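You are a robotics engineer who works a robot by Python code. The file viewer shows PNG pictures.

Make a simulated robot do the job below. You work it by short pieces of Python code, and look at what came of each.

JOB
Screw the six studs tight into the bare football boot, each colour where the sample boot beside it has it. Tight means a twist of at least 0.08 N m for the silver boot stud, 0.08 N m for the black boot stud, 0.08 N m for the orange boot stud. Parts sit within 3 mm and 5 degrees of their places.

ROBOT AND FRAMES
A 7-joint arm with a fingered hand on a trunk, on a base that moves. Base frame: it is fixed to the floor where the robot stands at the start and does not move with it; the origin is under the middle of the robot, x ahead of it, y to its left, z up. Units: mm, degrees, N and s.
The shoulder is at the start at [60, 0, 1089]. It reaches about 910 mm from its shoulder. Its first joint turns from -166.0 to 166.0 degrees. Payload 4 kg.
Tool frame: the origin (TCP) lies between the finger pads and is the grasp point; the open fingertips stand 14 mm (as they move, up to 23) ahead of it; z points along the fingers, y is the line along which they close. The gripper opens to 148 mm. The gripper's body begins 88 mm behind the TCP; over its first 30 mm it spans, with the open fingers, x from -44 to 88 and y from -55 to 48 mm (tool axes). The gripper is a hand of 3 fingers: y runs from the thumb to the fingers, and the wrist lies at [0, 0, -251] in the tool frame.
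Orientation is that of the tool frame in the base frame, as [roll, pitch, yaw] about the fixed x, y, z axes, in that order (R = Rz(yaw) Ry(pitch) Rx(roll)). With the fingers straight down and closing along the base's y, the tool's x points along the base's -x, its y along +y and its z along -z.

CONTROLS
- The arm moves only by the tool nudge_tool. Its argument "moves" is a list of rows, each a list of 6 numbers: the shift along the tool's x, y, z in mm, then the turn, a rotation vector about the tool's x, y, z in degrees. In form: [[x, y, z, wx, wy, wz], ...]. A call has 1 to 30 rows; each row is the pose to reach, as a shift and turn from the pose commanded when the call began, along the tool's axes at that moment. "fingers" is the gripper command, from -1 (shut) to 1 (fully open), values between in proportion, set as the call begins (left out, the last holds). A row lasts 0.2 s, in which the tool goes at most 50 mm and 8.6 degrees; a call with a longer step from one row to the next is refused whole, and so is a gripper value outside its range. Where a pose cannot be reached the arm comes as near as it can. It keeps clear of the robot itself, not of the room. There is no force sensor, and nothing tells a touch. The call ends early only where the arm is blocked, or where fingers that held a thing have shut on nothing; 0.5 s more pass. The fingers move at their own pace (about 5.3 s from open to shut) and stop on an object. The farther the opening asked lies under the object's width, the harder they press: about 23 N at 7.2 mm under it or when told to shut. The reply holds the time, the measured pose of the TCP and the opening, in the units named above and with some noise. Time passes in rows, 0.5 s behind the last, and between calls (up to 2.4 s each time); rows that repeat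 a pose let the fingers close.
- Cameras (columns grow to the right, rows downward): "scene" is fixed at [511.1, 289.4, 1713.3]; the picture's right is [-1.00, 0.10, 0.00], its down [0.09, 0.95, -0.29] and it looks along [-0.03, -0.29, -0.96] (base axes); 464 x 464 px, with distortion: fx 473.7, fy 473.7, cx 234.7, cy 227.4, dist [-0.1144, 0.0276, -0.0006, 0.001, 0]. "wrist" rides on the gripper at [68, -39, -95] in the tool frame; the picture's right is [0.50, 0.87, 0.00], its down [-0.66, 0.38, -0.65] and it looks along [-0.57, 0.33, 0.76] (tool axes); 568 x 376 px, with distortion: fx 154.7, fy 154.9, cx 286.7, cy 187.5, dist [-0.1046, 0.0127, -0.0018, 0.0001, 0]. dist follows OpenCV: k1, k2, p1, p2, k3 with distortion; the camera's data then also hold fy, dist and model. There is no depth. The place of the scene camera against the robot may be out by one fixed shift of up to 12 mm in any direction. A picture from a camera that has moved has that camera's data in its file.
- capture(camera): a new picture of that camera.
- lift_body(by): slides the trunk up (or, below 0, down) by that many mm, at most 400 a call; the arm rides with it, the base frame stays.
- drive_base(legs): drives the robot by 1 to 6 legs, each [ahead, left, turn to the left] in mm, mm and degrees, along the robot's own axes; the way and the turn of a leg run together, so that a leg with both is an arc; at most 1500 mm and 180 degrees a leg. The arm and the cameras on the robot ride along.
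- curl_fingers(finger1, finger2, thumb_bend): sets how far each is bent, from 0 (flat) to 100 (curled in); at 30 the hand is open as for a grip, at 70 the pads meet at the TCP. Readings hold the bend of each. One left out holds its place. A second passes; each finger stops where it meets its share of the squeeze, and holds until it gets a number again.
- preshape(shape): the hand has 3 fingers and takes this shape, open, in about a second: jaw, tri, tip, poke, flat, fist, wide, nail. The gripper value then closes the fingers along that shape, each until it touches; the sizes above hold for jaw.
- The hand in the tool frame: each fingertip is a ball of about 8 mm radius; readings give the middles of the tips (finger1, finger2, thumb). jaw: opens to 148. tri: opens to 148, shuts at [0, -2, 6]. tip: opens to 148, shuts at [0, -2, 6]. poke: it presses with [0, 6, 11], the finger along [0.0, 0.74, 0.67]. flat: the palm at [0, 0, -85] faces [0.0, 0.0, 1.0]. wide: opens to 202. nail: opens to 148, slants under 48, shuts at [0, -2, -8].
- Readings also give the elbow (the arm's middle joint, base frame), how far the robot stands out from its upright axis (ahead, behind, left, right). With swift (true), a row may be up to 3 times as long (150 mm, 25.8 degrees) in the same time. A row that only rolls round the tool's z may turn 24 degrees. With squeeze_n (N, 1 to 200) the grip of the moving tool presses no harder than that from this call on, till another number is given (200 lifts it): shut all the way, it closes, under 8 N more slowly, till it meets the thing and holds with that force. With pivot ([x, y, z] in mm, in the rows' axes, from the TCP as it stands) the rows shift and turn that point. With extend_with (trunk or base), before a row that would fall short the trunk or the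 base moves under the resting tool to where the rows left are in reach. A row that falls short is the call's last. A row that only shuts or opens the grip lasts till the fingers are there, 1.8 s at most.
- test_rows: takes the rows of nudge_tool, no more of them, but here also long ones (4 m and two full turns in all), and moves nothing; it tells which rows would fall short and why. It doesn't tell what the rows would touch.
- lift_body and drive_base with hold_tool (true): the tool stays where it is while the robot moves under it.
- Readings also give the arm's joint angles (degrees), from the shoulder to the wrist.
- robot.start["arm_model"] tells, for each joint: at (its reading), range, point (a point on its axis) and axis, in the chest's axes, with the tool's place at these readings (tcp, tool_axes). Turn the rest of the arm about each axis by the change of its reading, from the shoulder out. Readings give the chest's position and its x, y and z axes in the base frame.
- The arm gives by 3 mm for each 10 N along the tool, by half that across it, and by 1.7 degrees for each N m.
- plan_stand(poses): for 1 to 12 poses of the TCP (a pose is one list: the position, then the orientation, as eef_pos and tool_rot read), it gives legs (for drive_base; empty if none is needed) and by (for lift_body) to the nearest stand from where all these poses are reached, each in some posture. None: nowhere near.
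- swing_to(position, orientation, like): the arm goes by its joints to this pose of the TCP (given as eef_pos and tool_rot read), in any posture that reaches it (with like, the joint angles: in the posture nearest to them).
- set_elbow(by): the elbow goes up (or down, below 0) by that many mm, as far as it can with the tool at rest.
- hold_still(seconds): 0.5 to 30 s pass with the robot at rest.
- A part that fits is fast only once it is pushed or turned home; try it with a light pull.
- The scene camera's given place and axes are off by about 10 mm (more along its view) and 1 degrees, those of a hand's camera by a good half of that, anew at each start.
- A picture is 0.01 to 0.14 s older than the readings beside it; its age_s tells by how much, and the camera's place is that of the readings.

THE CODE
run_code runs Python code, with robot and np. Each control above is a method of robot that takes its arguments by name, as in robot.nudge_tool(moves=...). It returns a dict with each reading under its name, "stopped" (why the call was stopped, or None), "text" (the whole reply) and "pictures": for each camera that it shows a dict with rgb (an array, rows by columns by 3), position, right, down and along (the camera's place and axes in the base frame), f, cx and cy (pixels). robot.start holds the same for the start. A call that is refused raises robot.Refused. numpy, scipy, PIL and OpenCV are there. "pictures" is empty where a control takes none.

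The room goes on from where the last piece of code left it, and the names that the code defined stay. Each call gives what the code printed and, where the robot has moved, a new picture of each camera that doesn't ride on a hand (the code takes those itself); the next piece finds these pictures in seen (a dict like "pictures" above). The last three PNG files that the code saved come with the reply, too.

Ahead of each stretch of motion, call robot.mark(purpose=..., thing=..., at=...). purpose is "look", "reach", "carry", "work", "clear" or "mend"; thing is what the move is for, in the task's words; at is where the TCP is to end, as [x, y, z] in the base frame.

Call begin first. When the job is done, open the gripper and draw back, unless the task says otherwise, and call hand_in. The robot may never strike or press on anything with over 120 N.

Request:
begin()

```text
The code runs in /workdir/runs/start0.
time_s: 0.0
eef_pos: [347.8, -106.4, 1100.8]
tool_rot: [-180.0, -0.1, -180.0]
grip_width: 148.0
shape: jaw
bend: [30.0, 30.0, 30.0]
fingertips: [[70.9, 41.1, 5.8], [-71.0, 40.7, 5.9], [-0.3, -82.0, 5.9]]
joint angles: [-18.7, -9.8, -34.7, 117.8, -5.9, 70.3, -103.6]
elbow: [41.5, -25.7, 1424.4]
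trunk travel left (down, up): [-524.0, 66.0]
robot x, y, heading: [2.8, -2.3, 0.2]
stands out: [430.0, 341.0, 325.0, 312.0]
chest position: [0.5, 0.5, 1089.5]
chest axes: [[1.0, 0.0, 0.0], [0.0, 1.0, 0.0], [0.0, 0.0, 1.0]]
at 0 s; pictures: scene
```

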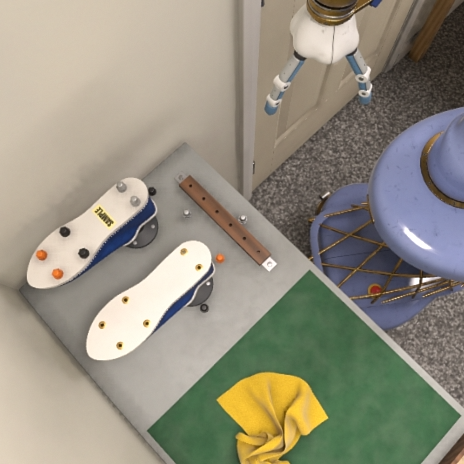

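```python
import cv2, json
from PIL import Image
print({k:v for k,v in robot.start.items() if k not in('pictures',)})
s=robot.capture(camera='scene')['pictures']['scene']
print({k:v for k,v in s.items() if k!='rgb'})
w=robot.capture(camera='wrist')['pictures']['wrist']
print({k:v for k,v in w.items() if k!='rgb'})
Image.fromarray(s['rgb']).resize((1392,1392),Image.LANCZOS).save('s.png')
Image.fromarray(s['rgb'][140:380,10:310]).resize((1500,1200),Image.LANCZOS).save('s2.png')
Image.fromarray(w['rgb']).resize((1136,752),Image.LANCZOS).save('w.png')
```

```text
{'stopped': None, 'text': 'time_s: 0.0\neef_pos: [347.8, -106.4, 1100.8]\ntool_rot: [-180.0, -0.1, -180.0]\ngrip_width: 148.0\nshape: jaw\nbend: [30.0, 30.0, 30.0]\nfingertips: [[70.9, 41.1, 5.8], [-71.0, 40.7, 5.9], [-0.3, -82.0, 5.9]]\njoint angles: [-18.7, -9.8, -34.7, 117.8, -5.9, 70.3, -103.6]\nelbow: [41.5, -25.7, 1424.4]\ntrunk travel left (down, up): [-524.0, 66.0]\nrobot x, y, heading: [2.8, -2.3, 0.2]\nstands out: [430.0, 341.0, 325.0, 312.0]\nchest position: [0.5, 0.5, 1089.5]\nchest axes: [[1.0, 0.0, 0.0], [0.0, 1.0, 0.0], [0.0, 0.0, 1.0]]', 'time_s': 0.0, 'eef_pos': [347.8, -106.4, 1100.8], 'tool_rot': [-180.0, -0.1, -180.0], 'grip_width': 148.0, 'shape': 'jaw', 'bend': [30.0, 30.0, 30.0], 'fingertips': [[70.9, 41.1, 5.8], [-71.0, 40.7, 5.9], [-0.3, -82.0, 5.9]], 'joint angles': [-18.7, -9.8, -34.7, 117.8, -5.9, 70.3, -103.6], 'elbow': [41.5, -25.7, 1424.4], 'trunk travel left (down, up)': [-524.0, 66.0], 'robot x, y, heading': [2.8, -2.3, 0.2], 'stands out': [430.0, 341.0, 325.0, 312.0], 'chest position': [0.5, 0.5, 1089.5], 'chest axes': [[1.0, 0.0, 0.0], [0.0, 1.0, 0.0], [0.0, 0.0, 1.0]], 'arm_model': {'at': [-18.7, -9.76, -34.69, 117.81, -5.88, 70.34, -103.61], 'range': [[-164.0, 164.0], [-84.0, 118.0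], [-147.0, 147.0], [2.0, 147.0], [-164.0, 164.0], [-115.0, 115.0], [-172.0, 172.0]], 'point': [[60.0, 0.0, -161.7], [60.0, 0.0, 0.2], [43.8, -5.5, 99.7], [40.6, -28.6, 337.0], [146.3, -58.0, 336.4], [347.6, -106.7, 262.4], [347.6, -106.7, 192.4]], 'axis': [[0.0, 0.0, -1.0], [-0.3206, 0.9472, 0.0], [-0.1606, -0.0544, 0.9855], [0.2676, 0.9587, 0.0966], [0.9152, -0.2216, -0.3365], [0.2353, 0.9719, 0.0001], [0.0, 0.0001, -1.0]], 'slides': [False, False, False, False, False, False, False], 'tcp': [347.6, -106.7, 11.7], 'tool_axes': [[-1.0, 0.0, 0.0], [0.0, 1.0, 0.0001], [0.0, 0.0001, -1.0]]}}
{'position': array([ 511.1,  289.4, 1713.3]), 'right': array([-0.9953,  0.097 ,  0.    ]), 'down': array([ 0.0929,  0.9524, -0.2905]), 'along': array([-0.0282, -0.2891, -0.9569]), 'f': 473.7, 'cx': 234.7, 'cy': 227.4, 'fy': 473.7, 'dist': array([-0.1144,  0.0276, -0.0006,  0.001 ,  0.    ]), 'model': 'radial', 'age_s': 0.114}
{'position': array([ 280.4, -144.8, 1196.2]), 'right': array([-0.5001,  0.8659, -0.0018]), 'down': array([0.654 , 0.379 , 0.6546]), 'along': array([ 0.5675,  0.3263, -0.756 ]), 'f': 154.7, 'cx': 286.7, 'cy': 187.5, 'fy': 154.9, 'dist': array([-1.046e-01,  1.270e-02, -1.800e-03,  1.000e-04,  0.000e+00]), 'model': 'radial', 'age_s': 0.121}
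at 0 s; pictures: s.png, s2.png, w.png
```

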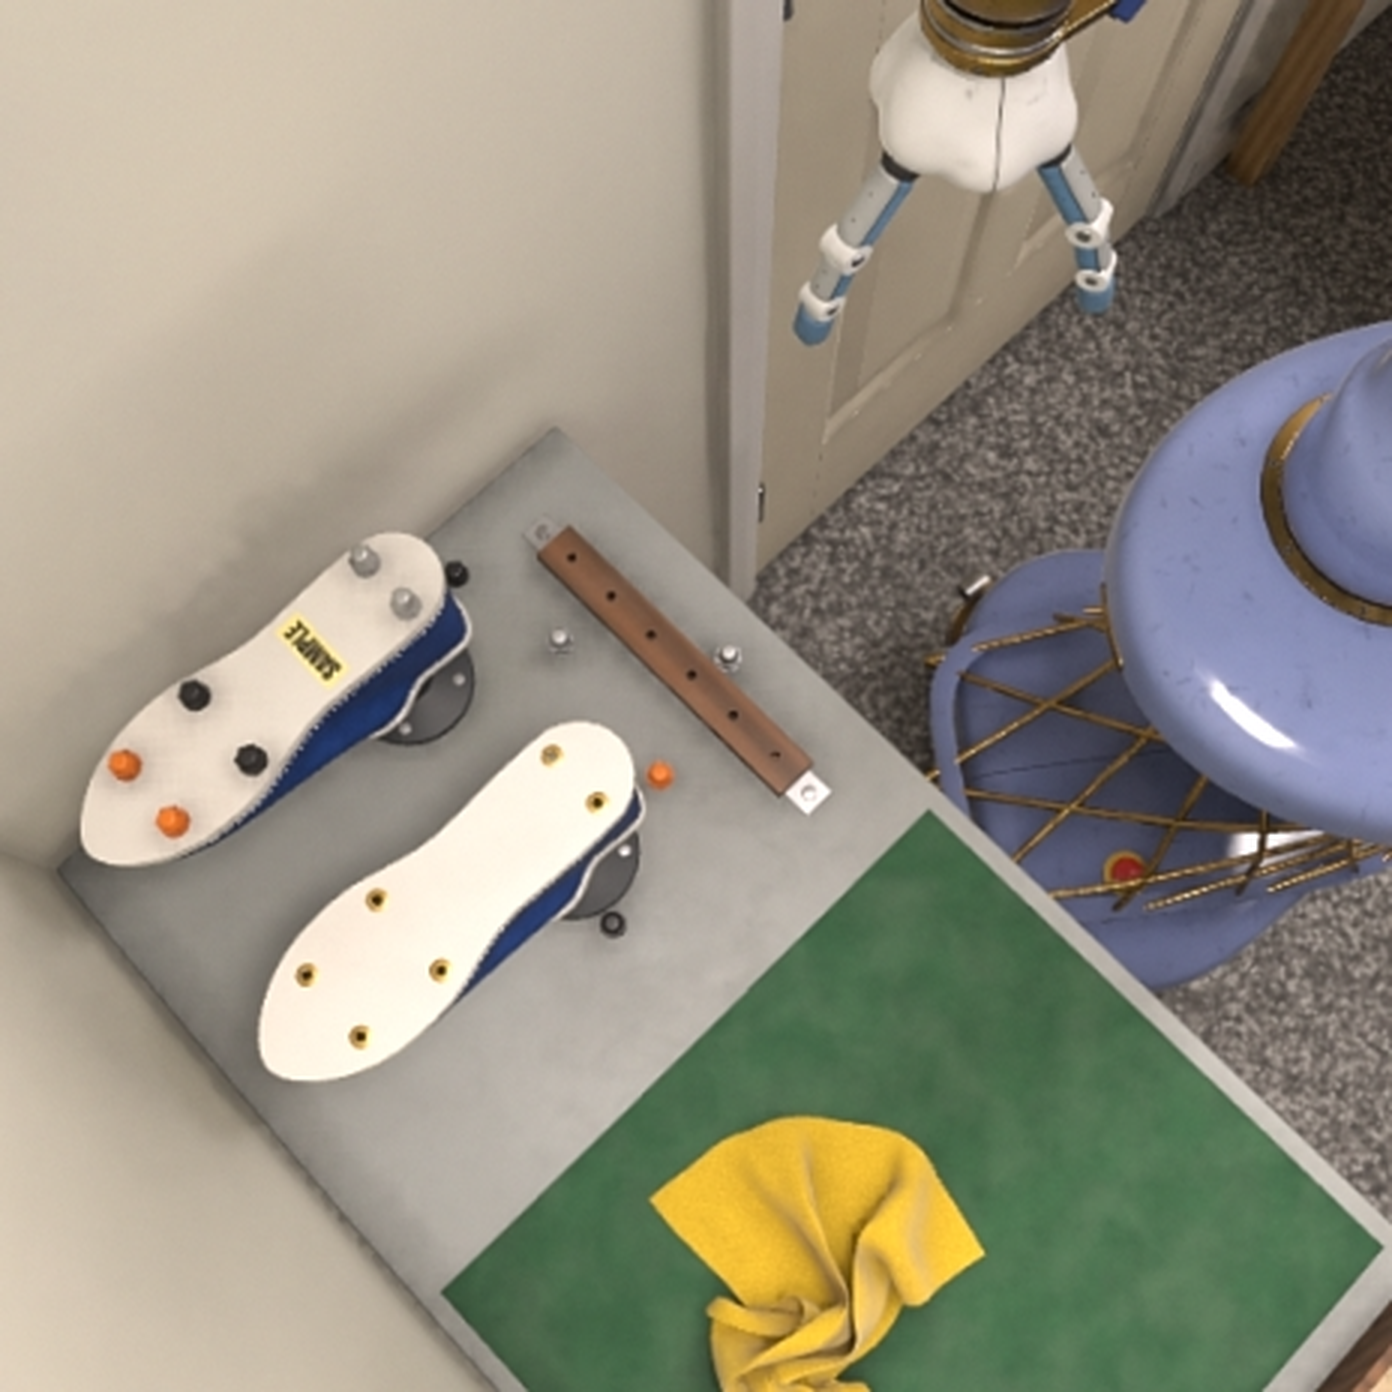

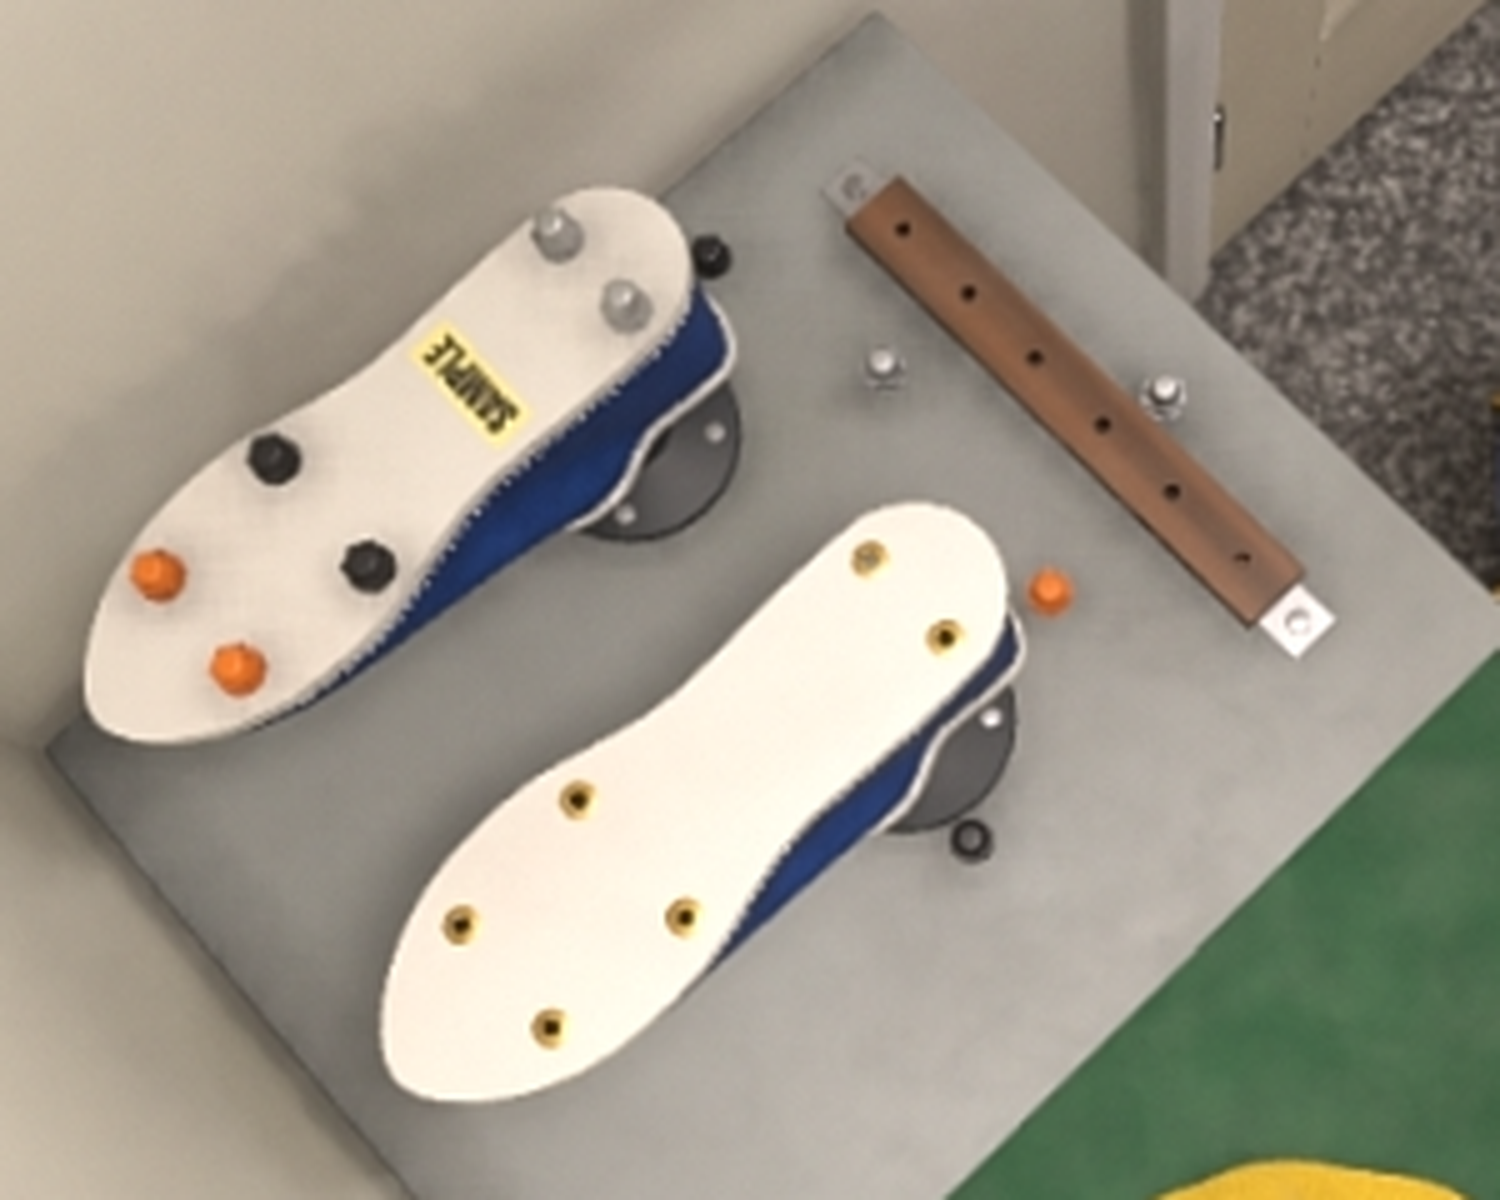

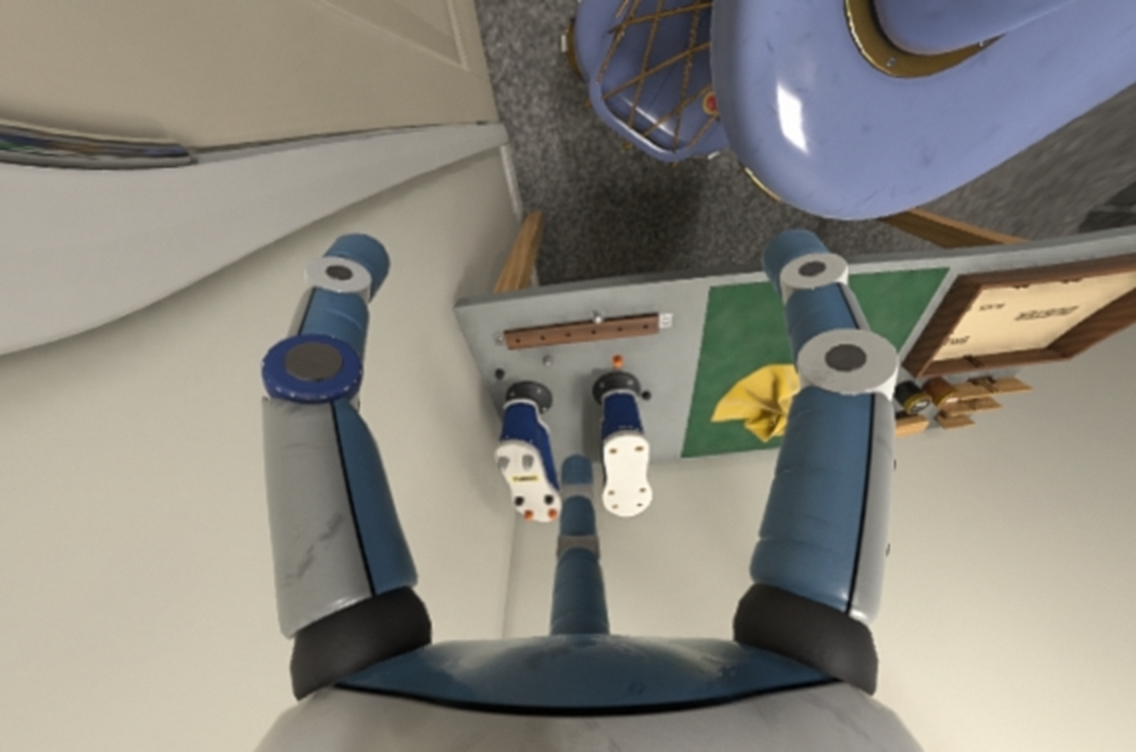

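```python
def cap(cam,n=1):
    ps=[robot.capture(camera=cam)['pictures'][cam] for _ in range(n)]
    p=dict(ps[-1]); p['rgb']=np.mean([q['rgb'].astype(float) for q in ps],0)
    for k in('position','right','down','along'): p[k]=np.mean([q[k] for q in ps],0)
    return p
def crop(p,x0,y0,x1,y1,k,name=None):
    a=np.clip(p['rgb'][y0:y1,x0:x1],0,255).astype(np.uint8)
    im=Image.fromarray(a).resize(((x1-x0)*k,(y1-y0)*k),Image.BICUBIC)
    if name: im.save(name)
    return im
r=robot.capture(camera='scene'); print(r['text'])
S0=cap('scene',8); W0=cap('wrist',8)
print(robot.capture(camera='scene')['text'])
crop(S0,140,170,290,320,9,'a.png')
crop(W0,220,135,360,275,10,'b.png')
```

```text
taken
taken
at 0 s; pictures: a.png, b.png
```

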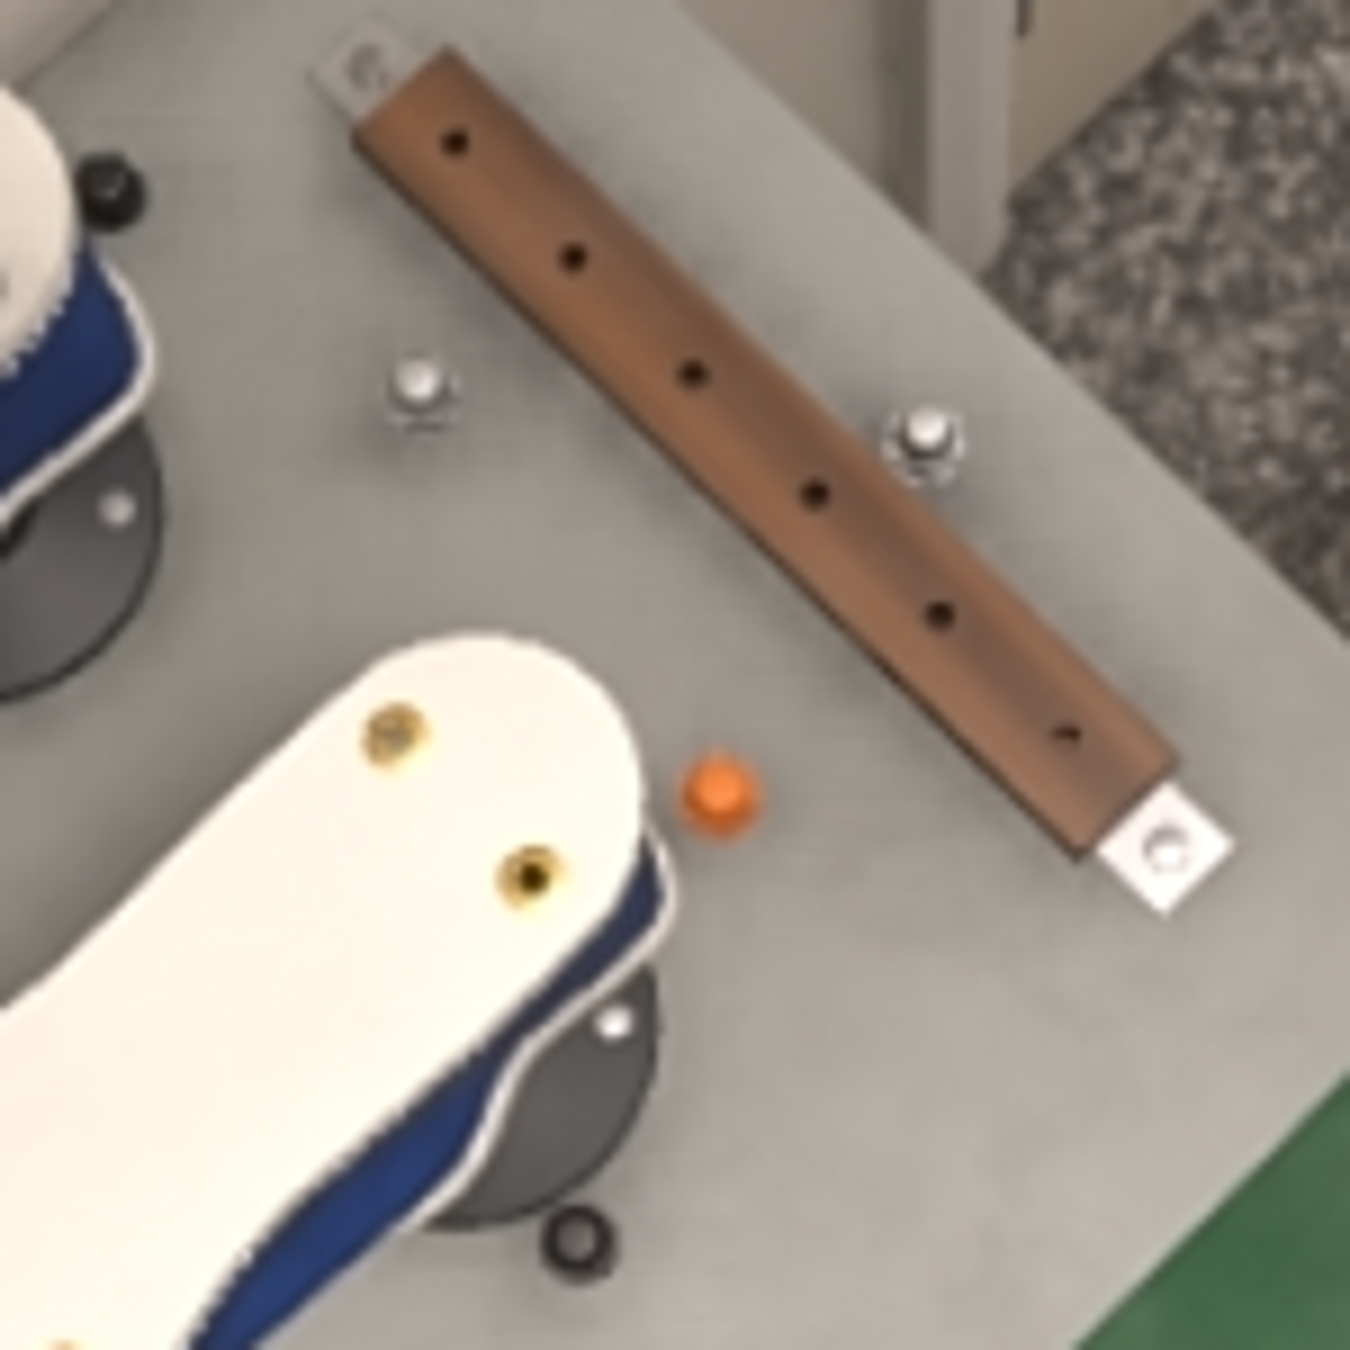

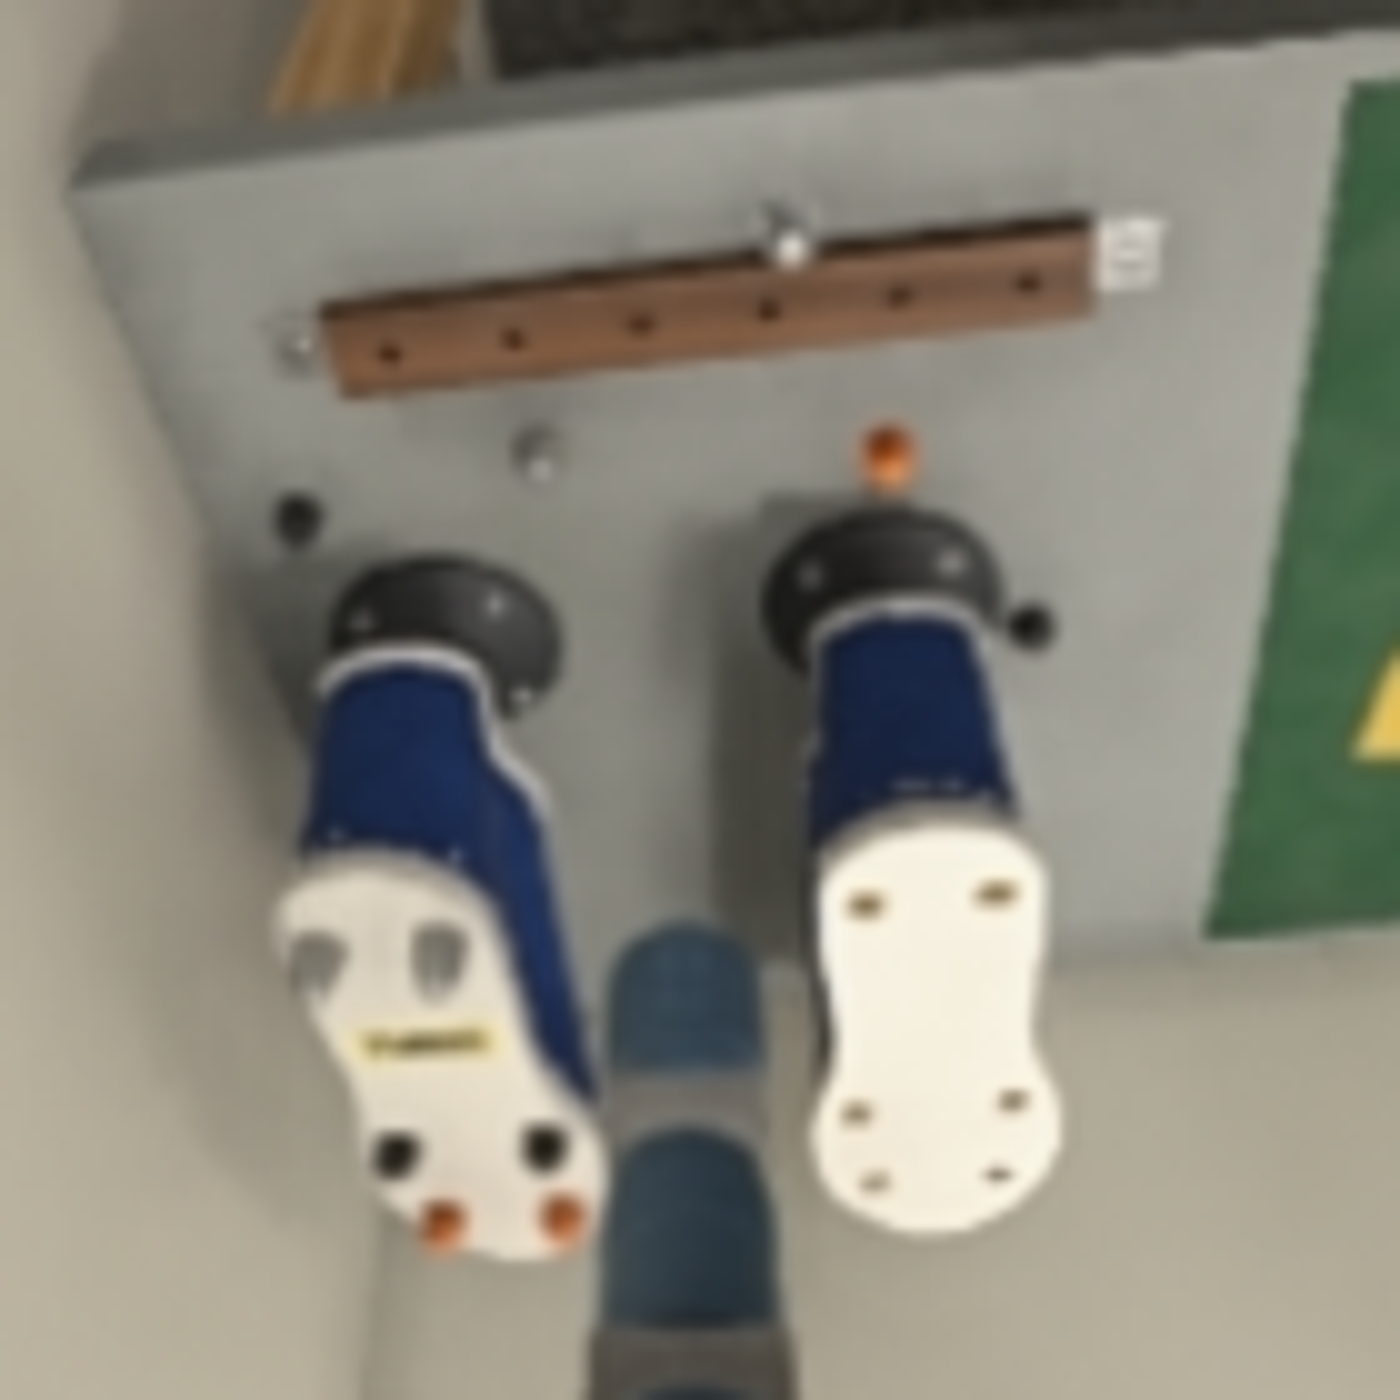

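```python
from scipy.spatial.transform import Rotation as Rot
from scipy.optimize import least_squares
np.set_printoptions(precision=2,suppress=True,linewidth=160)
def Kof(p): return np.array([[p['f'],0,p['cx']],[0,p['fy'],p['cy']],[0,0,1.]])
def Rof(p):
    M=np.array([p['right'],p['down'],p['along']]).T
    u,s,v=np.linalg.svd(M); return u@v
def undist(p,uv):
    uv=np.array(uv,float).reshape(-1,1,2)
    return cv2.undistortPointsIter(uv,Kof(p),np.array(p['dist']),None,None,(3,100,1e-9)).reshape(-1,2)
def ray(p,uv):
    n=undist(p,uv)[0]; d=Rof(p)@np.array([n[0],n[1],1]); return np.array(p['position']),d/np.linalg.norm(d)
def proj(p,X):
    X=np.array(X,float).reshape(-1,3); c=(X-p['position'])@Rof(p)
    return cv2.projectPoints(c,np.zeros(3),np.zeros(3),Kof(p),np.array(p['dist']))[0].reshape(-1,2)
def onz(p,uv,z):
    o,d=ray(p,uv); return o+d*(z-o[2])/d[2]
def tri(rs):
    A=np.zeros((3,3));b=np.zeros(3)
    for o,d in rs:
        M=np.eye(3)-np.outer(d,d);A+=M;b+=M@o
    X=np.linalg.solve(A,b)
    return X,[round(float(np.linalg.norm(np.cross(X-o,d))),1) for o,d in rs]
def sa(x,y): return (140+(x+.5)/9-.5,170+(y+.5)/9-.5)
def s2(x,y): return (10+(x+.5)/5-.5,140+(y+.5)/5-.5)
def wb(x,y): return (220+(x+.5)/10-.5,135+(y+.5)/10-.5)
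pairs={'r1':(sa(455,142),wb(390,354)),'r2':(sa(573,257),wb(513,339)),'r3':(sa(692,373),wb(640,324)),'r4':(sa(815,493),wb(768,310)),'r5':(sa(939,614),wb(899,296)),'r6':(sa(1067,737),wb(1028,284)),
'hR':(sa(395,737),wb(865,905)),'hL':(sa(531,877),wb(996,893)),'mR':(s2(577,799),wb(856,1113)),'mL':(s2(685,917),wb(1012,1101)),'tR':(s2(461,925),wb(875,1183)),'tL':(s2(551,1028),wb(997,1174)),
'S1':(sa(420,380),wb(540,465)),'S2':(sa(927,428),wb(791,247)),'O1':(sa(718,790),wb(889,468)),'B1':(sa(110,188),wb(298,524)),'B2':(sa(578,1240),wb(1033,632)),
'corner':(s2(876,12),wb(68,190)),'mat':((930/3,808/3),wb(1350,82)),'mat2':((441/3,1293/3),wb(1203,940)),
'sS1':(s2(553,228),wb(318,985)),'sO1':(s2(155,572),wb(441,1232)),'sO2':(s2(235,667),wb(565,1228))}
for k,(a,b) in pairs.items():
    print(k,*tri([ray(S0,a),ray(W0,b)]))
```

```text
r1 [565.95 -86.23 794.22] [2.9, 2.9]
r2 [540.79 -55.1  795.22] [2.7, 2.7]
r3 [515.71 -24.   796.46] [2.9, 2.9]
r4 [490.76   7.1  797.71] [2.6, 2.6]
r5 [465.89  38.12 799.13] [2.5, 2.5]
r6 [441.35  68.77 800.83] [1.8, 1.8]
hR [577.48  88.81 931.58] [2.1, 2.1]
hL [553.75 118.18 931.92] [2.2, 2.2]
mR [681.98 160.16 929.13] [0.6, 0.6]
mL [647.8  202.28 929.79] [0.4, 0.4]
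tR [722.96 198.11 928.52] [0.0, 0.0]
tL [694.43 233.87 928.81] [0.4, 0.4]
S1 [577.35 -26.84 800.56] [2.8, 2.8]
S2 [464.39  -2.48 807.49] [2.8, 2.8]
O1 [519.4   73.24 801.27] [1.3, 1.3]
B1 [647.84 -84.73 792.22] [1.5, 1.5]
B2 [558.78 167.4  795.04] [0.6, 0.6]
corner [ 571.77 -195.71  777.06] [3.6, 3.6]
mat [343.37 112.23 791.78] [0.2, 0.2]
mat2 [687.85 384.78 778.81] [3.1, 3.1]
sS1 [680.39 -38.15 943.1 ] [2.1, 2.1]
sO1 [825.83  69.1  936.58] [1.0, 1.0]
sO2 [796.1  106.17 938.02] [0.1, 0.1]
at 0 s; pictures: none, as the robot has not moved
```

```python
crop(W0,340,110,568,240,6,'a.png')
ang=np.arctan2(384.78-112.23,687.85-343.37); print(np.degrees(ang))
U=np.array([np.cos(ang),np.sin(ang),0]);V=np.array([-np.sin(ang),np.cos(ang),0]);Z=np.array([0,0,1.])
def uvz(X): X=np.array(X); return np.array([X@U,X@V,X@Z]).T
def xyz(u,v,z): return u*U+v*V+z*Z
for k,(a,b) in pairs.items(): print(k,uvz(tri([ray(S0,a),ray(W0,b)])[0]))
def ortho(p,z,u0,u1,v0,v1,k):
    us=np.arange(u1,u0,-1/k);vs=np.arange(v1,v0,-1/k)
    uu,vv=np.meshgrid(us,vs,indexing='ij')
    X=uu[...,None]*U+vv[...,None]*V+z*Z
    m=proj(p,X.reshape(-1,3)).reshape(*uu.shape,2).astype(np.float32)
    return np.clip(cv2.remap(p['rgb'].astype(np.float32),m[...,0],m[...,1],cv2.INTER_CUBIC),0,255).astype(np.uint8)
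Image.fromarray(np.hstack([ortho(S0,782,300,820,-560,-60,1.6),ortho(W0,782,300,820,-560,-60,1.6)])).save('b.png')
```

```text
38.3507815361003
r1 [ 390.33 -418.79  794.22]
r2 [ 389.92 -378.75  795.22]
r3 [ 389.54 -338.81  796.46]
r4 [ 389.27 -298.93  797.71]
r5 [ 389.02 -259.17  799.13]
r6 [ 388.79 -219.91  800.83]
hR [ 507.97 -288.66  931.58]
hL [ 507.6  -250.91  931.92]
mR [ 634.2  -297.55  929.13]
mL [ 633.53 -243.31  929.79]
tR [ 689.89 -293.22  928.52]
tL [ 689.7  -247.47  928.81]
S1 [ 436.12 -379.28  800.56]
S2 [ 362.65 -290.09  807.49]
O1 [ 452.77 -264.84  801.27]
B1 [ 455.47 -468.42  792.22]
B2 [ 542.07 -215.43  795.04]
corner [ 326.96 -508.25  777.06]
mat [ 338.92 -125.04  791.78]
mat2 [ 778.18 -125.03  778.81]
sS1 [ 509.91 -452.08  943.1 ]
sO1 [ 690.51 -458.22  936.58]
sO2 [ 690.2  -410.69  938.02]
at 0 s; pictures: a.png, b.png
```

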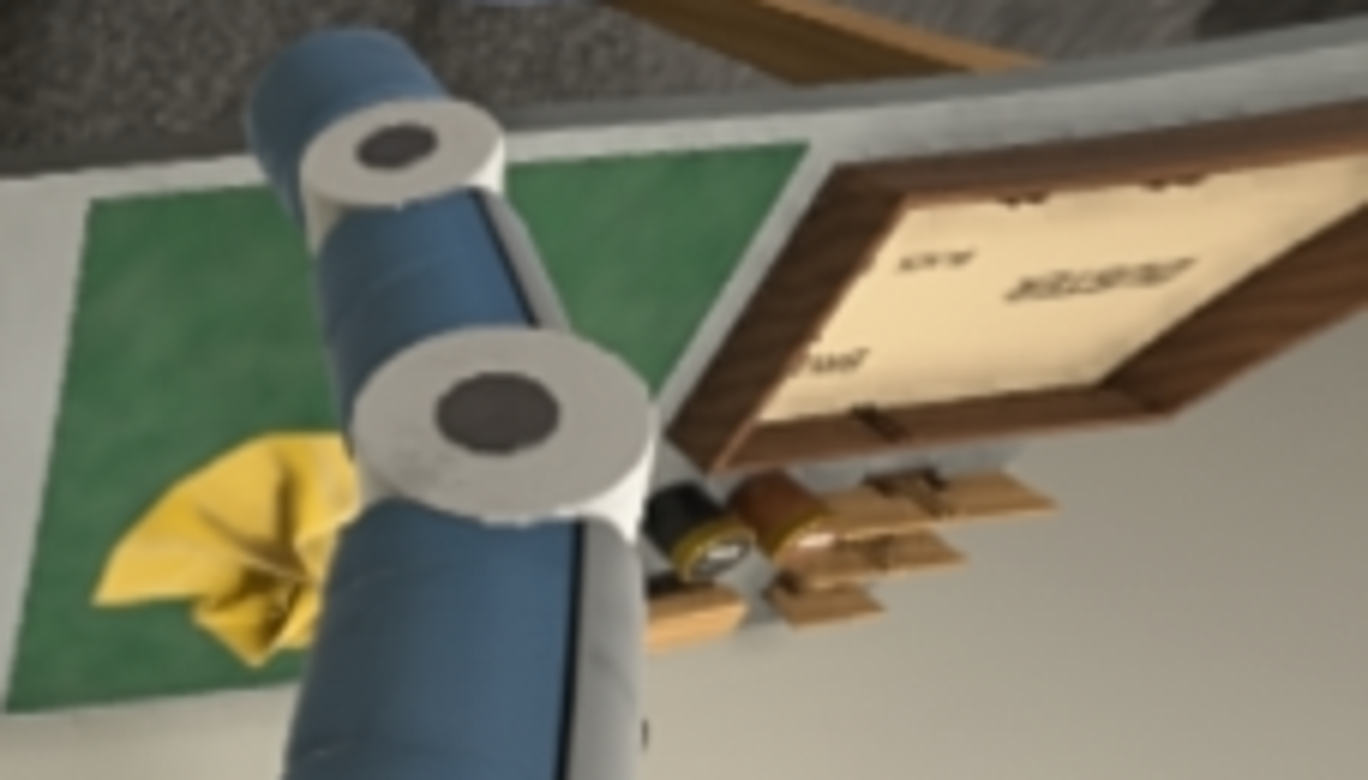

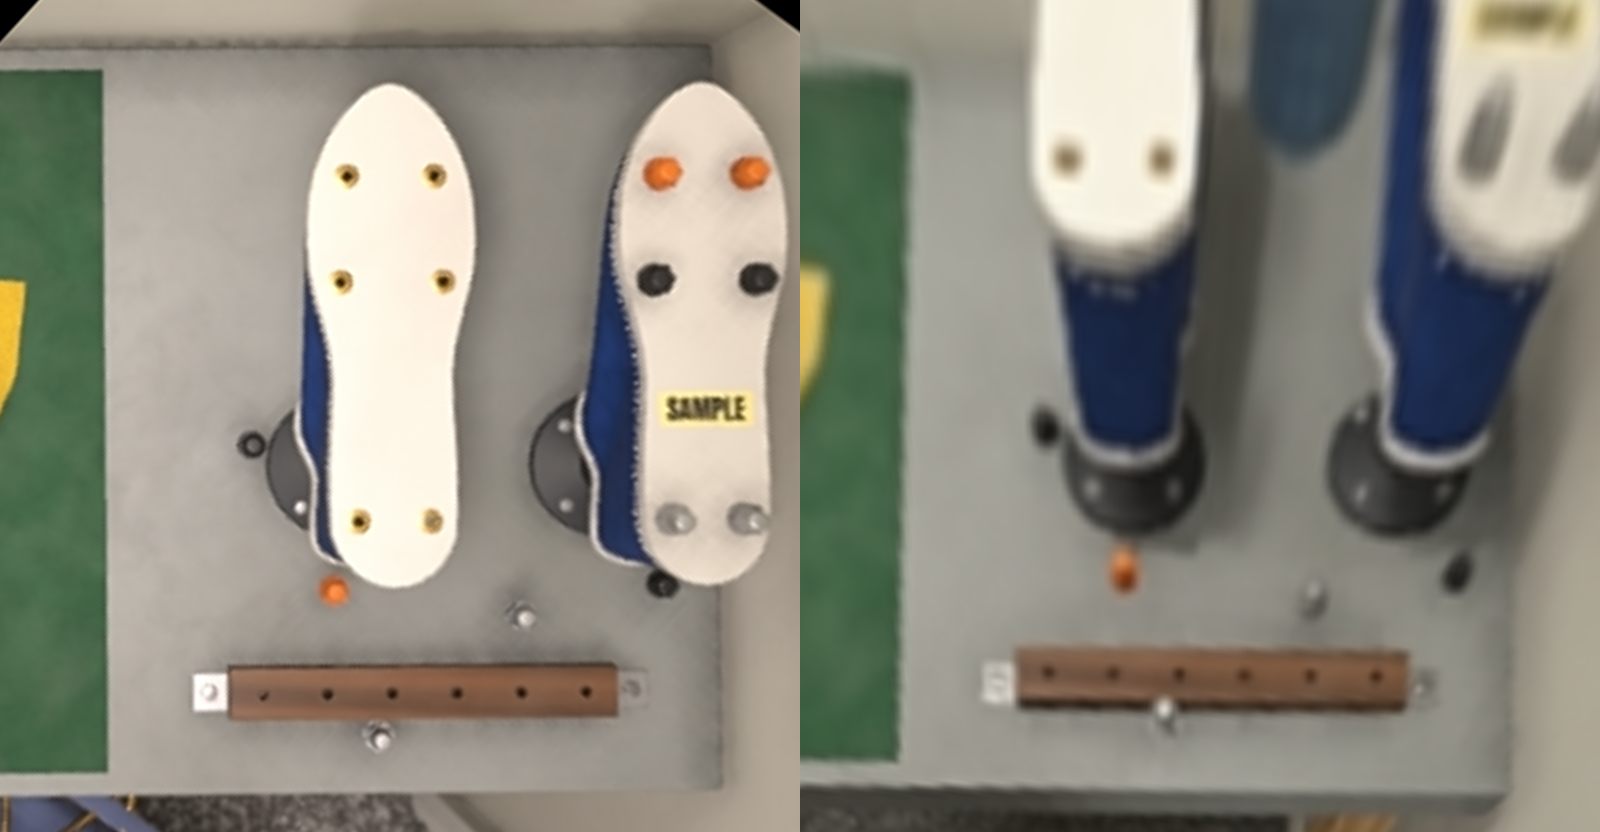

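```python
def enh(p,x0,y0,x1,y1,k,lo=None,hi=None):
    a=p['rgb'][y0:y1,x0:x1]
    lo=np.percentile(a,1) if lo is None else lo; hi=np.percentile(a,99) if hi is None else hi
    a=np.clip((a-lo)/(hi-lo)*255,0,255).astype(np.uint8)
    return Image.fromarray(a).resize(((x1-x0)*k,(y1-y0)*k),Image.BICUBIC)
def side(ims,name):
    W=sum(i.width for i in ims);H=max(i.height for i in ims)
    o=Image.new('RGB',(W,H));x=0
    for i in ims:o.paste(i,(x,0));x+=i.width
    o.save(name)
side([enh(S0,0,250,60,330,10,90,200),enh(W0,230,245,290,325,10,100,190)],'a.png')
crop(S0,250,0,400,130,9,'b.png')
crop(W0,220,0,460,160,6,'c.png')
for z in (800,850,900): print(z,onz(S0,(369,195),z),uvz(onz(S0,(369,195),z)),uvz(onz(S0,(385,243),z)))
for px in [(309,235),(330,190),(330,290),(385,329)]:
    print([ (onz(S0,px,z).round(),uvz(onz(S0,px,z)).round()) for z in (200,)])
print('door bottom',[uvz(onz(S0,px,0)) for px in [(253,192),(385,70)]])
print('wall bottom',[uvz(onz(W0,px,0)) for px in [(254,73),(261,105),(240,10)]])
```

```text
800 [199.87 -29.42 800.  ] [ 138.49 -147.08  800.  ] [192.64 -55.95 800.  ]
850 [216.91 -11.96 850.  ] [ 162.68 -143.97  850.  ] [213.87 -57.82 850.  ]
900 [233.95   5.49 900.  ] [ 186.88 -140.85  900.  ] [235.1  -59.69 900.  ]
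[(array([ 223., -117.,  200.]), array([ 102., -230.,  200.]))]
[(array([ 128., -270.,  200.]), array([ -67., -291.,  200.]))]
[(array([181.,  72., 200.]), array([187., -55., 200.]))]
[(array([ 23., 215., 200.]), array([152., 154., 200.]))]
door bottom [array([  69.3 , -518.81,    0.  ]), array([-738.99, -526.3 ,    0.  ])]
wall bottom [array([ 155.03, -507.73,    0.  ]), array([ 357.2 , -508.91,   -0.  ]), array([-169.51, -508.46,    0.  ])]
at 0 s; pictures: a.png, b.png, c.png
```

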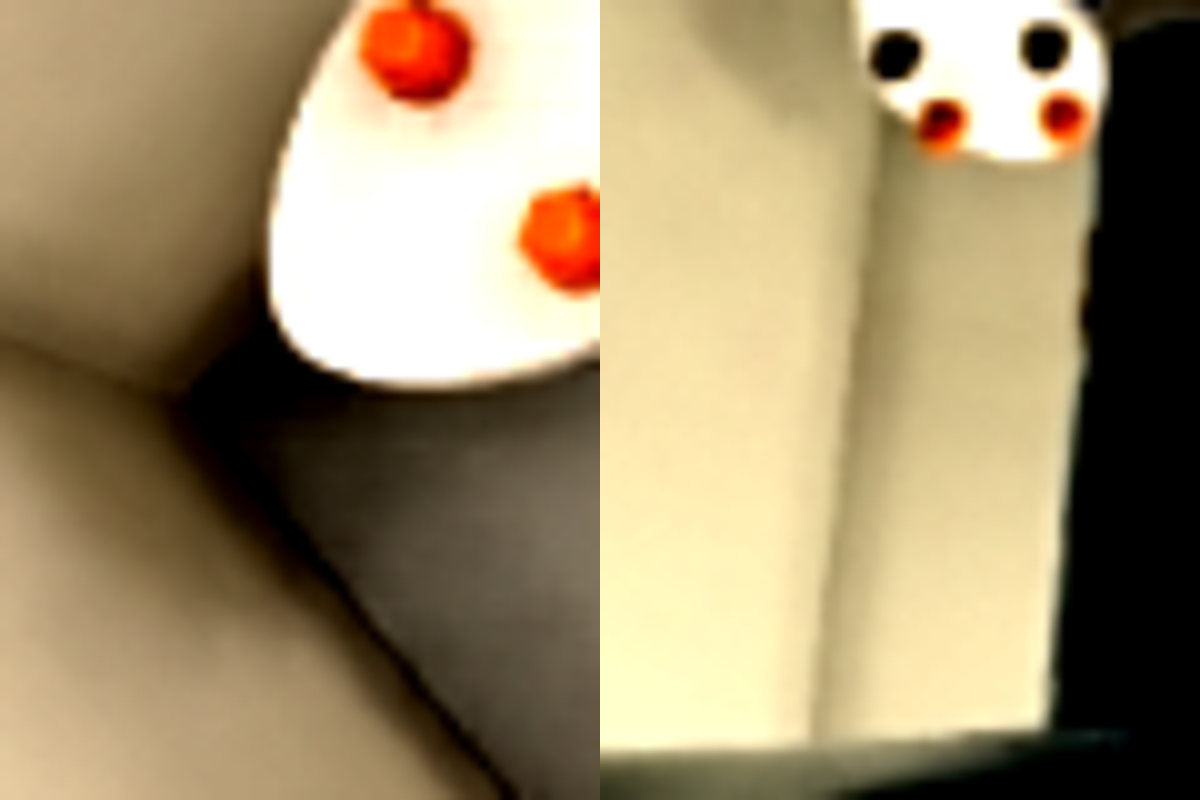

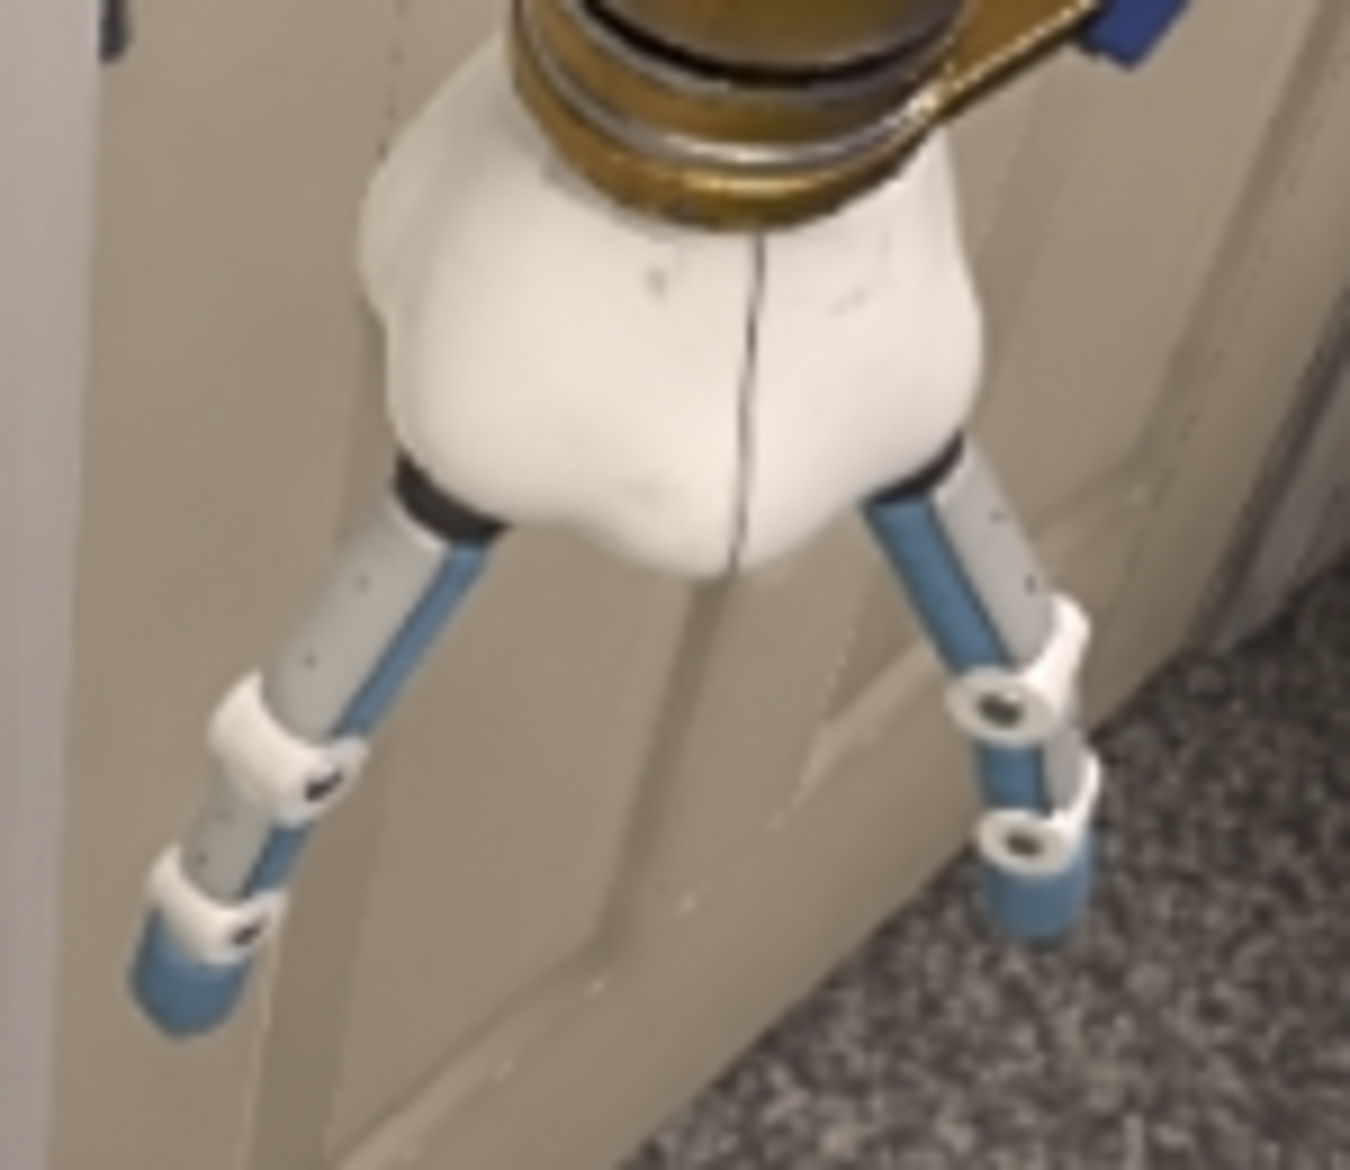

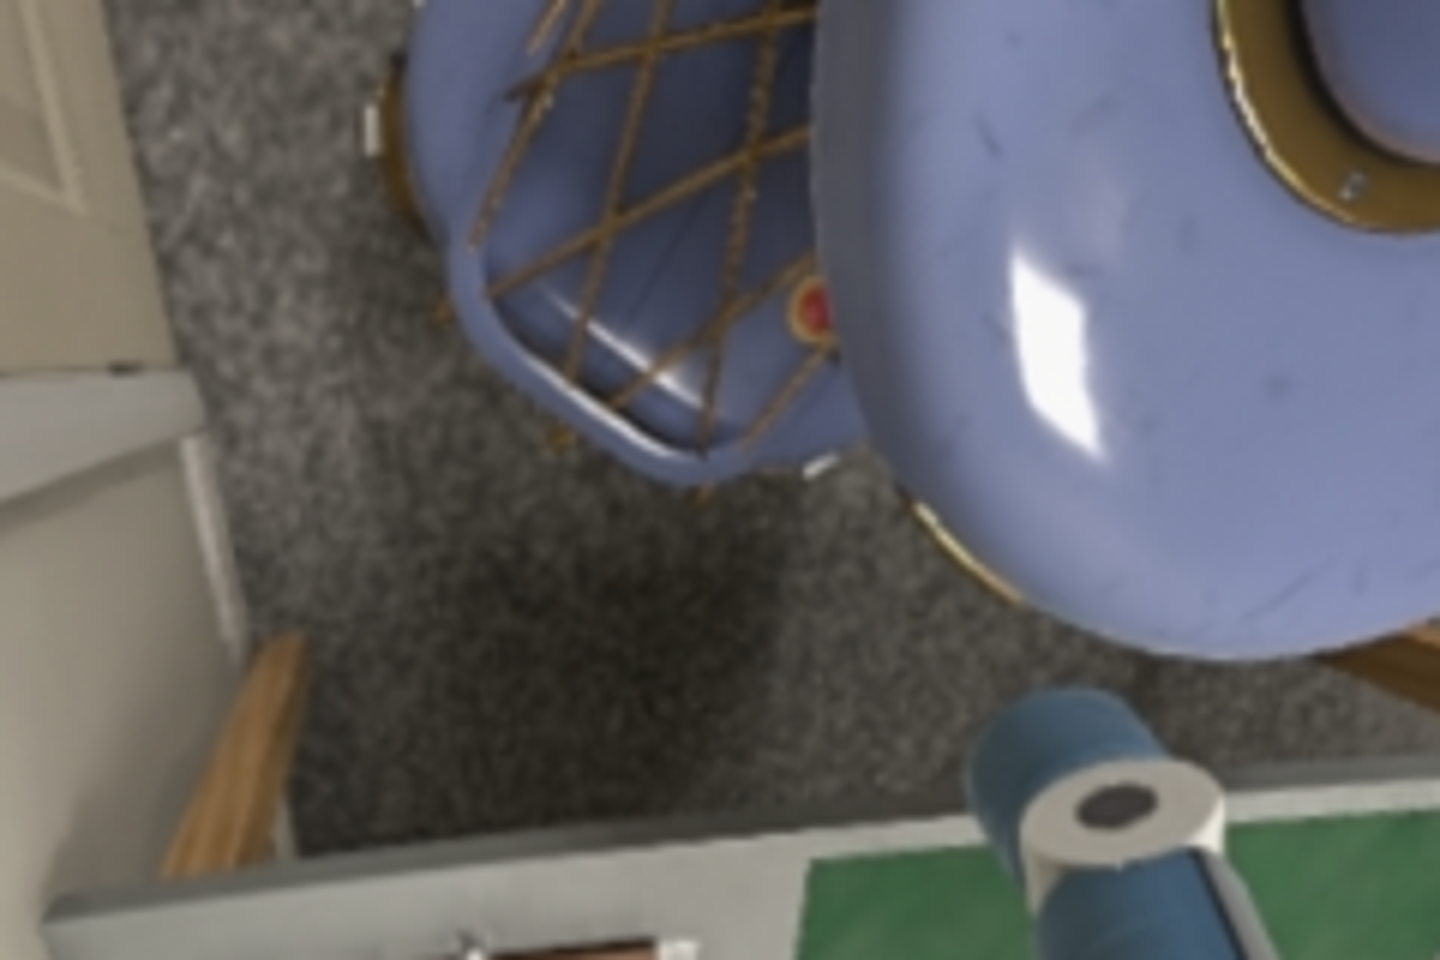

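```python
def tri2(rs):
    A=np.zeros((2,2));b=np.zeros(2)
    for o,d in rs:
        d=d[:2]/np.linalg.norm(d[:2]);M=np.eye(2)-np.outer(d,d);A+=M;b+=M@o[:2]
    return np.r_[np.linalg.solve(A,b),0]
print('room corner',uvz(tri2([ray(S0,(0,283)),ray(S0,(15,289)),ray(W0,(257.0,260)),ray(W0,(251.0,318))])))
print('table far corner',uvz(onz(S0,(19,290),782)))
import matplotlib; matplotlib.use('Agg'); import matplotlib.pyplot as plt
sc=np.array([(1392,322),(1300,345),(1200,400),(1140,470),(1108,560),(1115,650),(1160,740),(1240,810),(1330,838),(1392,842)])/3
wc=np.array([(715,0),(712,80),(722,140),(760,190),(820,217),(880,215),(950,187),(1030,143),(1136,80)])/2
fig,ax=plt.subplots(1,3,figsize=(15,5))
for a,z in zip(ax,(780,840,900)):
    A=np.array([uvz(onz(S0,p,z)) for p in sc]);B=np.array([uvz(onz(W0,p,z)) for p in wc])
    a.plot(-A[:,1],A[:,0],'r.-');a.plot(-B[:,1],B[:,0],'b.-');a.plot(0,0,'k+');a.set_aspect('equal');a.grid();a.set_title(z)
plt.savefig('a.png')
def Rdown(cam_az,tilt=0,tilt_az=0):
    # cam_az: azimuth (table frame) at which the hand camera sits; the wrist leans toward tilt_az by tilt
    a=ang+np.radians(cam_az-30)
    x=np.array([np.cos(a),np.sin(a),0]);z=-Z;R=np.array([x,np.cross(z,x),z]).T
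    b=ang+np.radians(tilt_az);d=np.array([np.cos(b),np.sin(b),0])
    return Rot.from_rotvec(np.cross(Z,d)*np.radians(tilt)).as_matrix()@R
def eul(R): return Rot.from_matrix(R).as_euler('xyz',degrees=True)
def Rm(e): return Rot.from_euler('xyz',e,degrees=True).as_matrix()
print(Rdown(210-38.35))
P=lambda u,v,z,R:[float(t) for t in np.r_[xyz(u,v,z),eul(R)]]
print(robot.plan_stand(poses=[P(690,-293,980,Rdown(180)),P(690,-247,980,Rdown(180)),P(360,-290,805,Rdown(180)),P(453,-265,805,Rdown(180,20,180)),P(455,-468,805,Rdown(150,25,150)),P(542,-215,805,Rdown(90,20,90))])['text'])
```

```text
room corner [ 802.47 -521.09    0.  ]
table far corner [ 791.54 -501.66  782.  ]
Traceback (most recent call last):
  File "code6", line 9, in <module>
    import matplotlib; matplotlib.use('Agg'); import matplotlib.pyplot as plt
    ^^^^^^^^^^^^^^^^^
ModuleNotFoundError: No module named 'matplotlib'
at 0 s; pictures: none, as the robot has not moved
```

```python
sc=np.array([(1392,322),(1300,345),(1200,400),(1140,470),(1108,560),(1115,650),(1160,740),(1240,810),(1330,838),(1392,842)])/3
wc=np.array([(715,0),(712,80),(722,140),(760,190),(820,217),(880,215),(950,187),(1030,143),(1136,80)])/2
ims=[]
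for z in (780,840,900):
    im=np.full((600,600,3),255,np.uint8)
    for g in range(0,600,100): cv2.line(im,(g,0),(g,600),(200,200,200));cv2.line(im,(0,g),(600,g),(200,200,200))
    for pts,p,c in((sc,S0,(255,0,0)),(wc,W0,(0,0,255))):
        A=np.array([uvz(onz(p,q,z)) for q in pts])
        cv2.polylines(im,[np.c_[300-A[:,1],400-A[:,0]].astype(np.int32)],False,c,2)
    cv2.circle(im,(300,400),4,(0,0,0));cv2.line(im,(0,73),(600,73),(0,150,0))
    ims.append(Image.fromarray(im))
side(ims,'a.png')
def Rdown(cam_az,tilt=0,tilt_az=0):
    # cam_az: azimuth (table frame) at which the hand camera sits; the wrist leans toward tilt_az by tilt
    a=ang+np.radians(cam_az-30)
    x=np.array([np.cos(a),np.sin(a),0]);z=-Z;R=np.array([x,np.cross(z,x),z]).T
    b=ang+np.radians(tilt_az);d=np.array([np.cos(b),np.sin(b),0])
    return Rot.from_rotvec(np.cross(Z,d)*np.radians(tilt)).as_matrix()@R
def eul(R): return Rot.from_matrix(R).as_euler('xyz',degrees=True)
def Rm(e): return Rot.from_euler('xyz',e,degrees=True).as_matrix()
print(Rdown(210-38.35))
P=lambda u,v,z,R:[float(t) for t in np.r_[xyz(u,v,z),eul(R)]]
print(robot.plan_stand(poses=[P(690,-293,980,Rdown(180)),P(690,-247,980,Rdown(180)),P(360,-290,805,Rdown(180)),P(453,-265,805,Rdown(180,20,180)),P(455,-468,805,Rdown(150,25,150)),P(542,-215,805,Rdown(90,20,90))])['text'])
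```

```text
[[-1. -0.  0.]
 [-0.  1.  0.]
 [ 0.  0. -1.]]
legs: [[150.0, 150.0, 0.0]]
by: 0.0
at 0 s; pictures: scene, a.png
```

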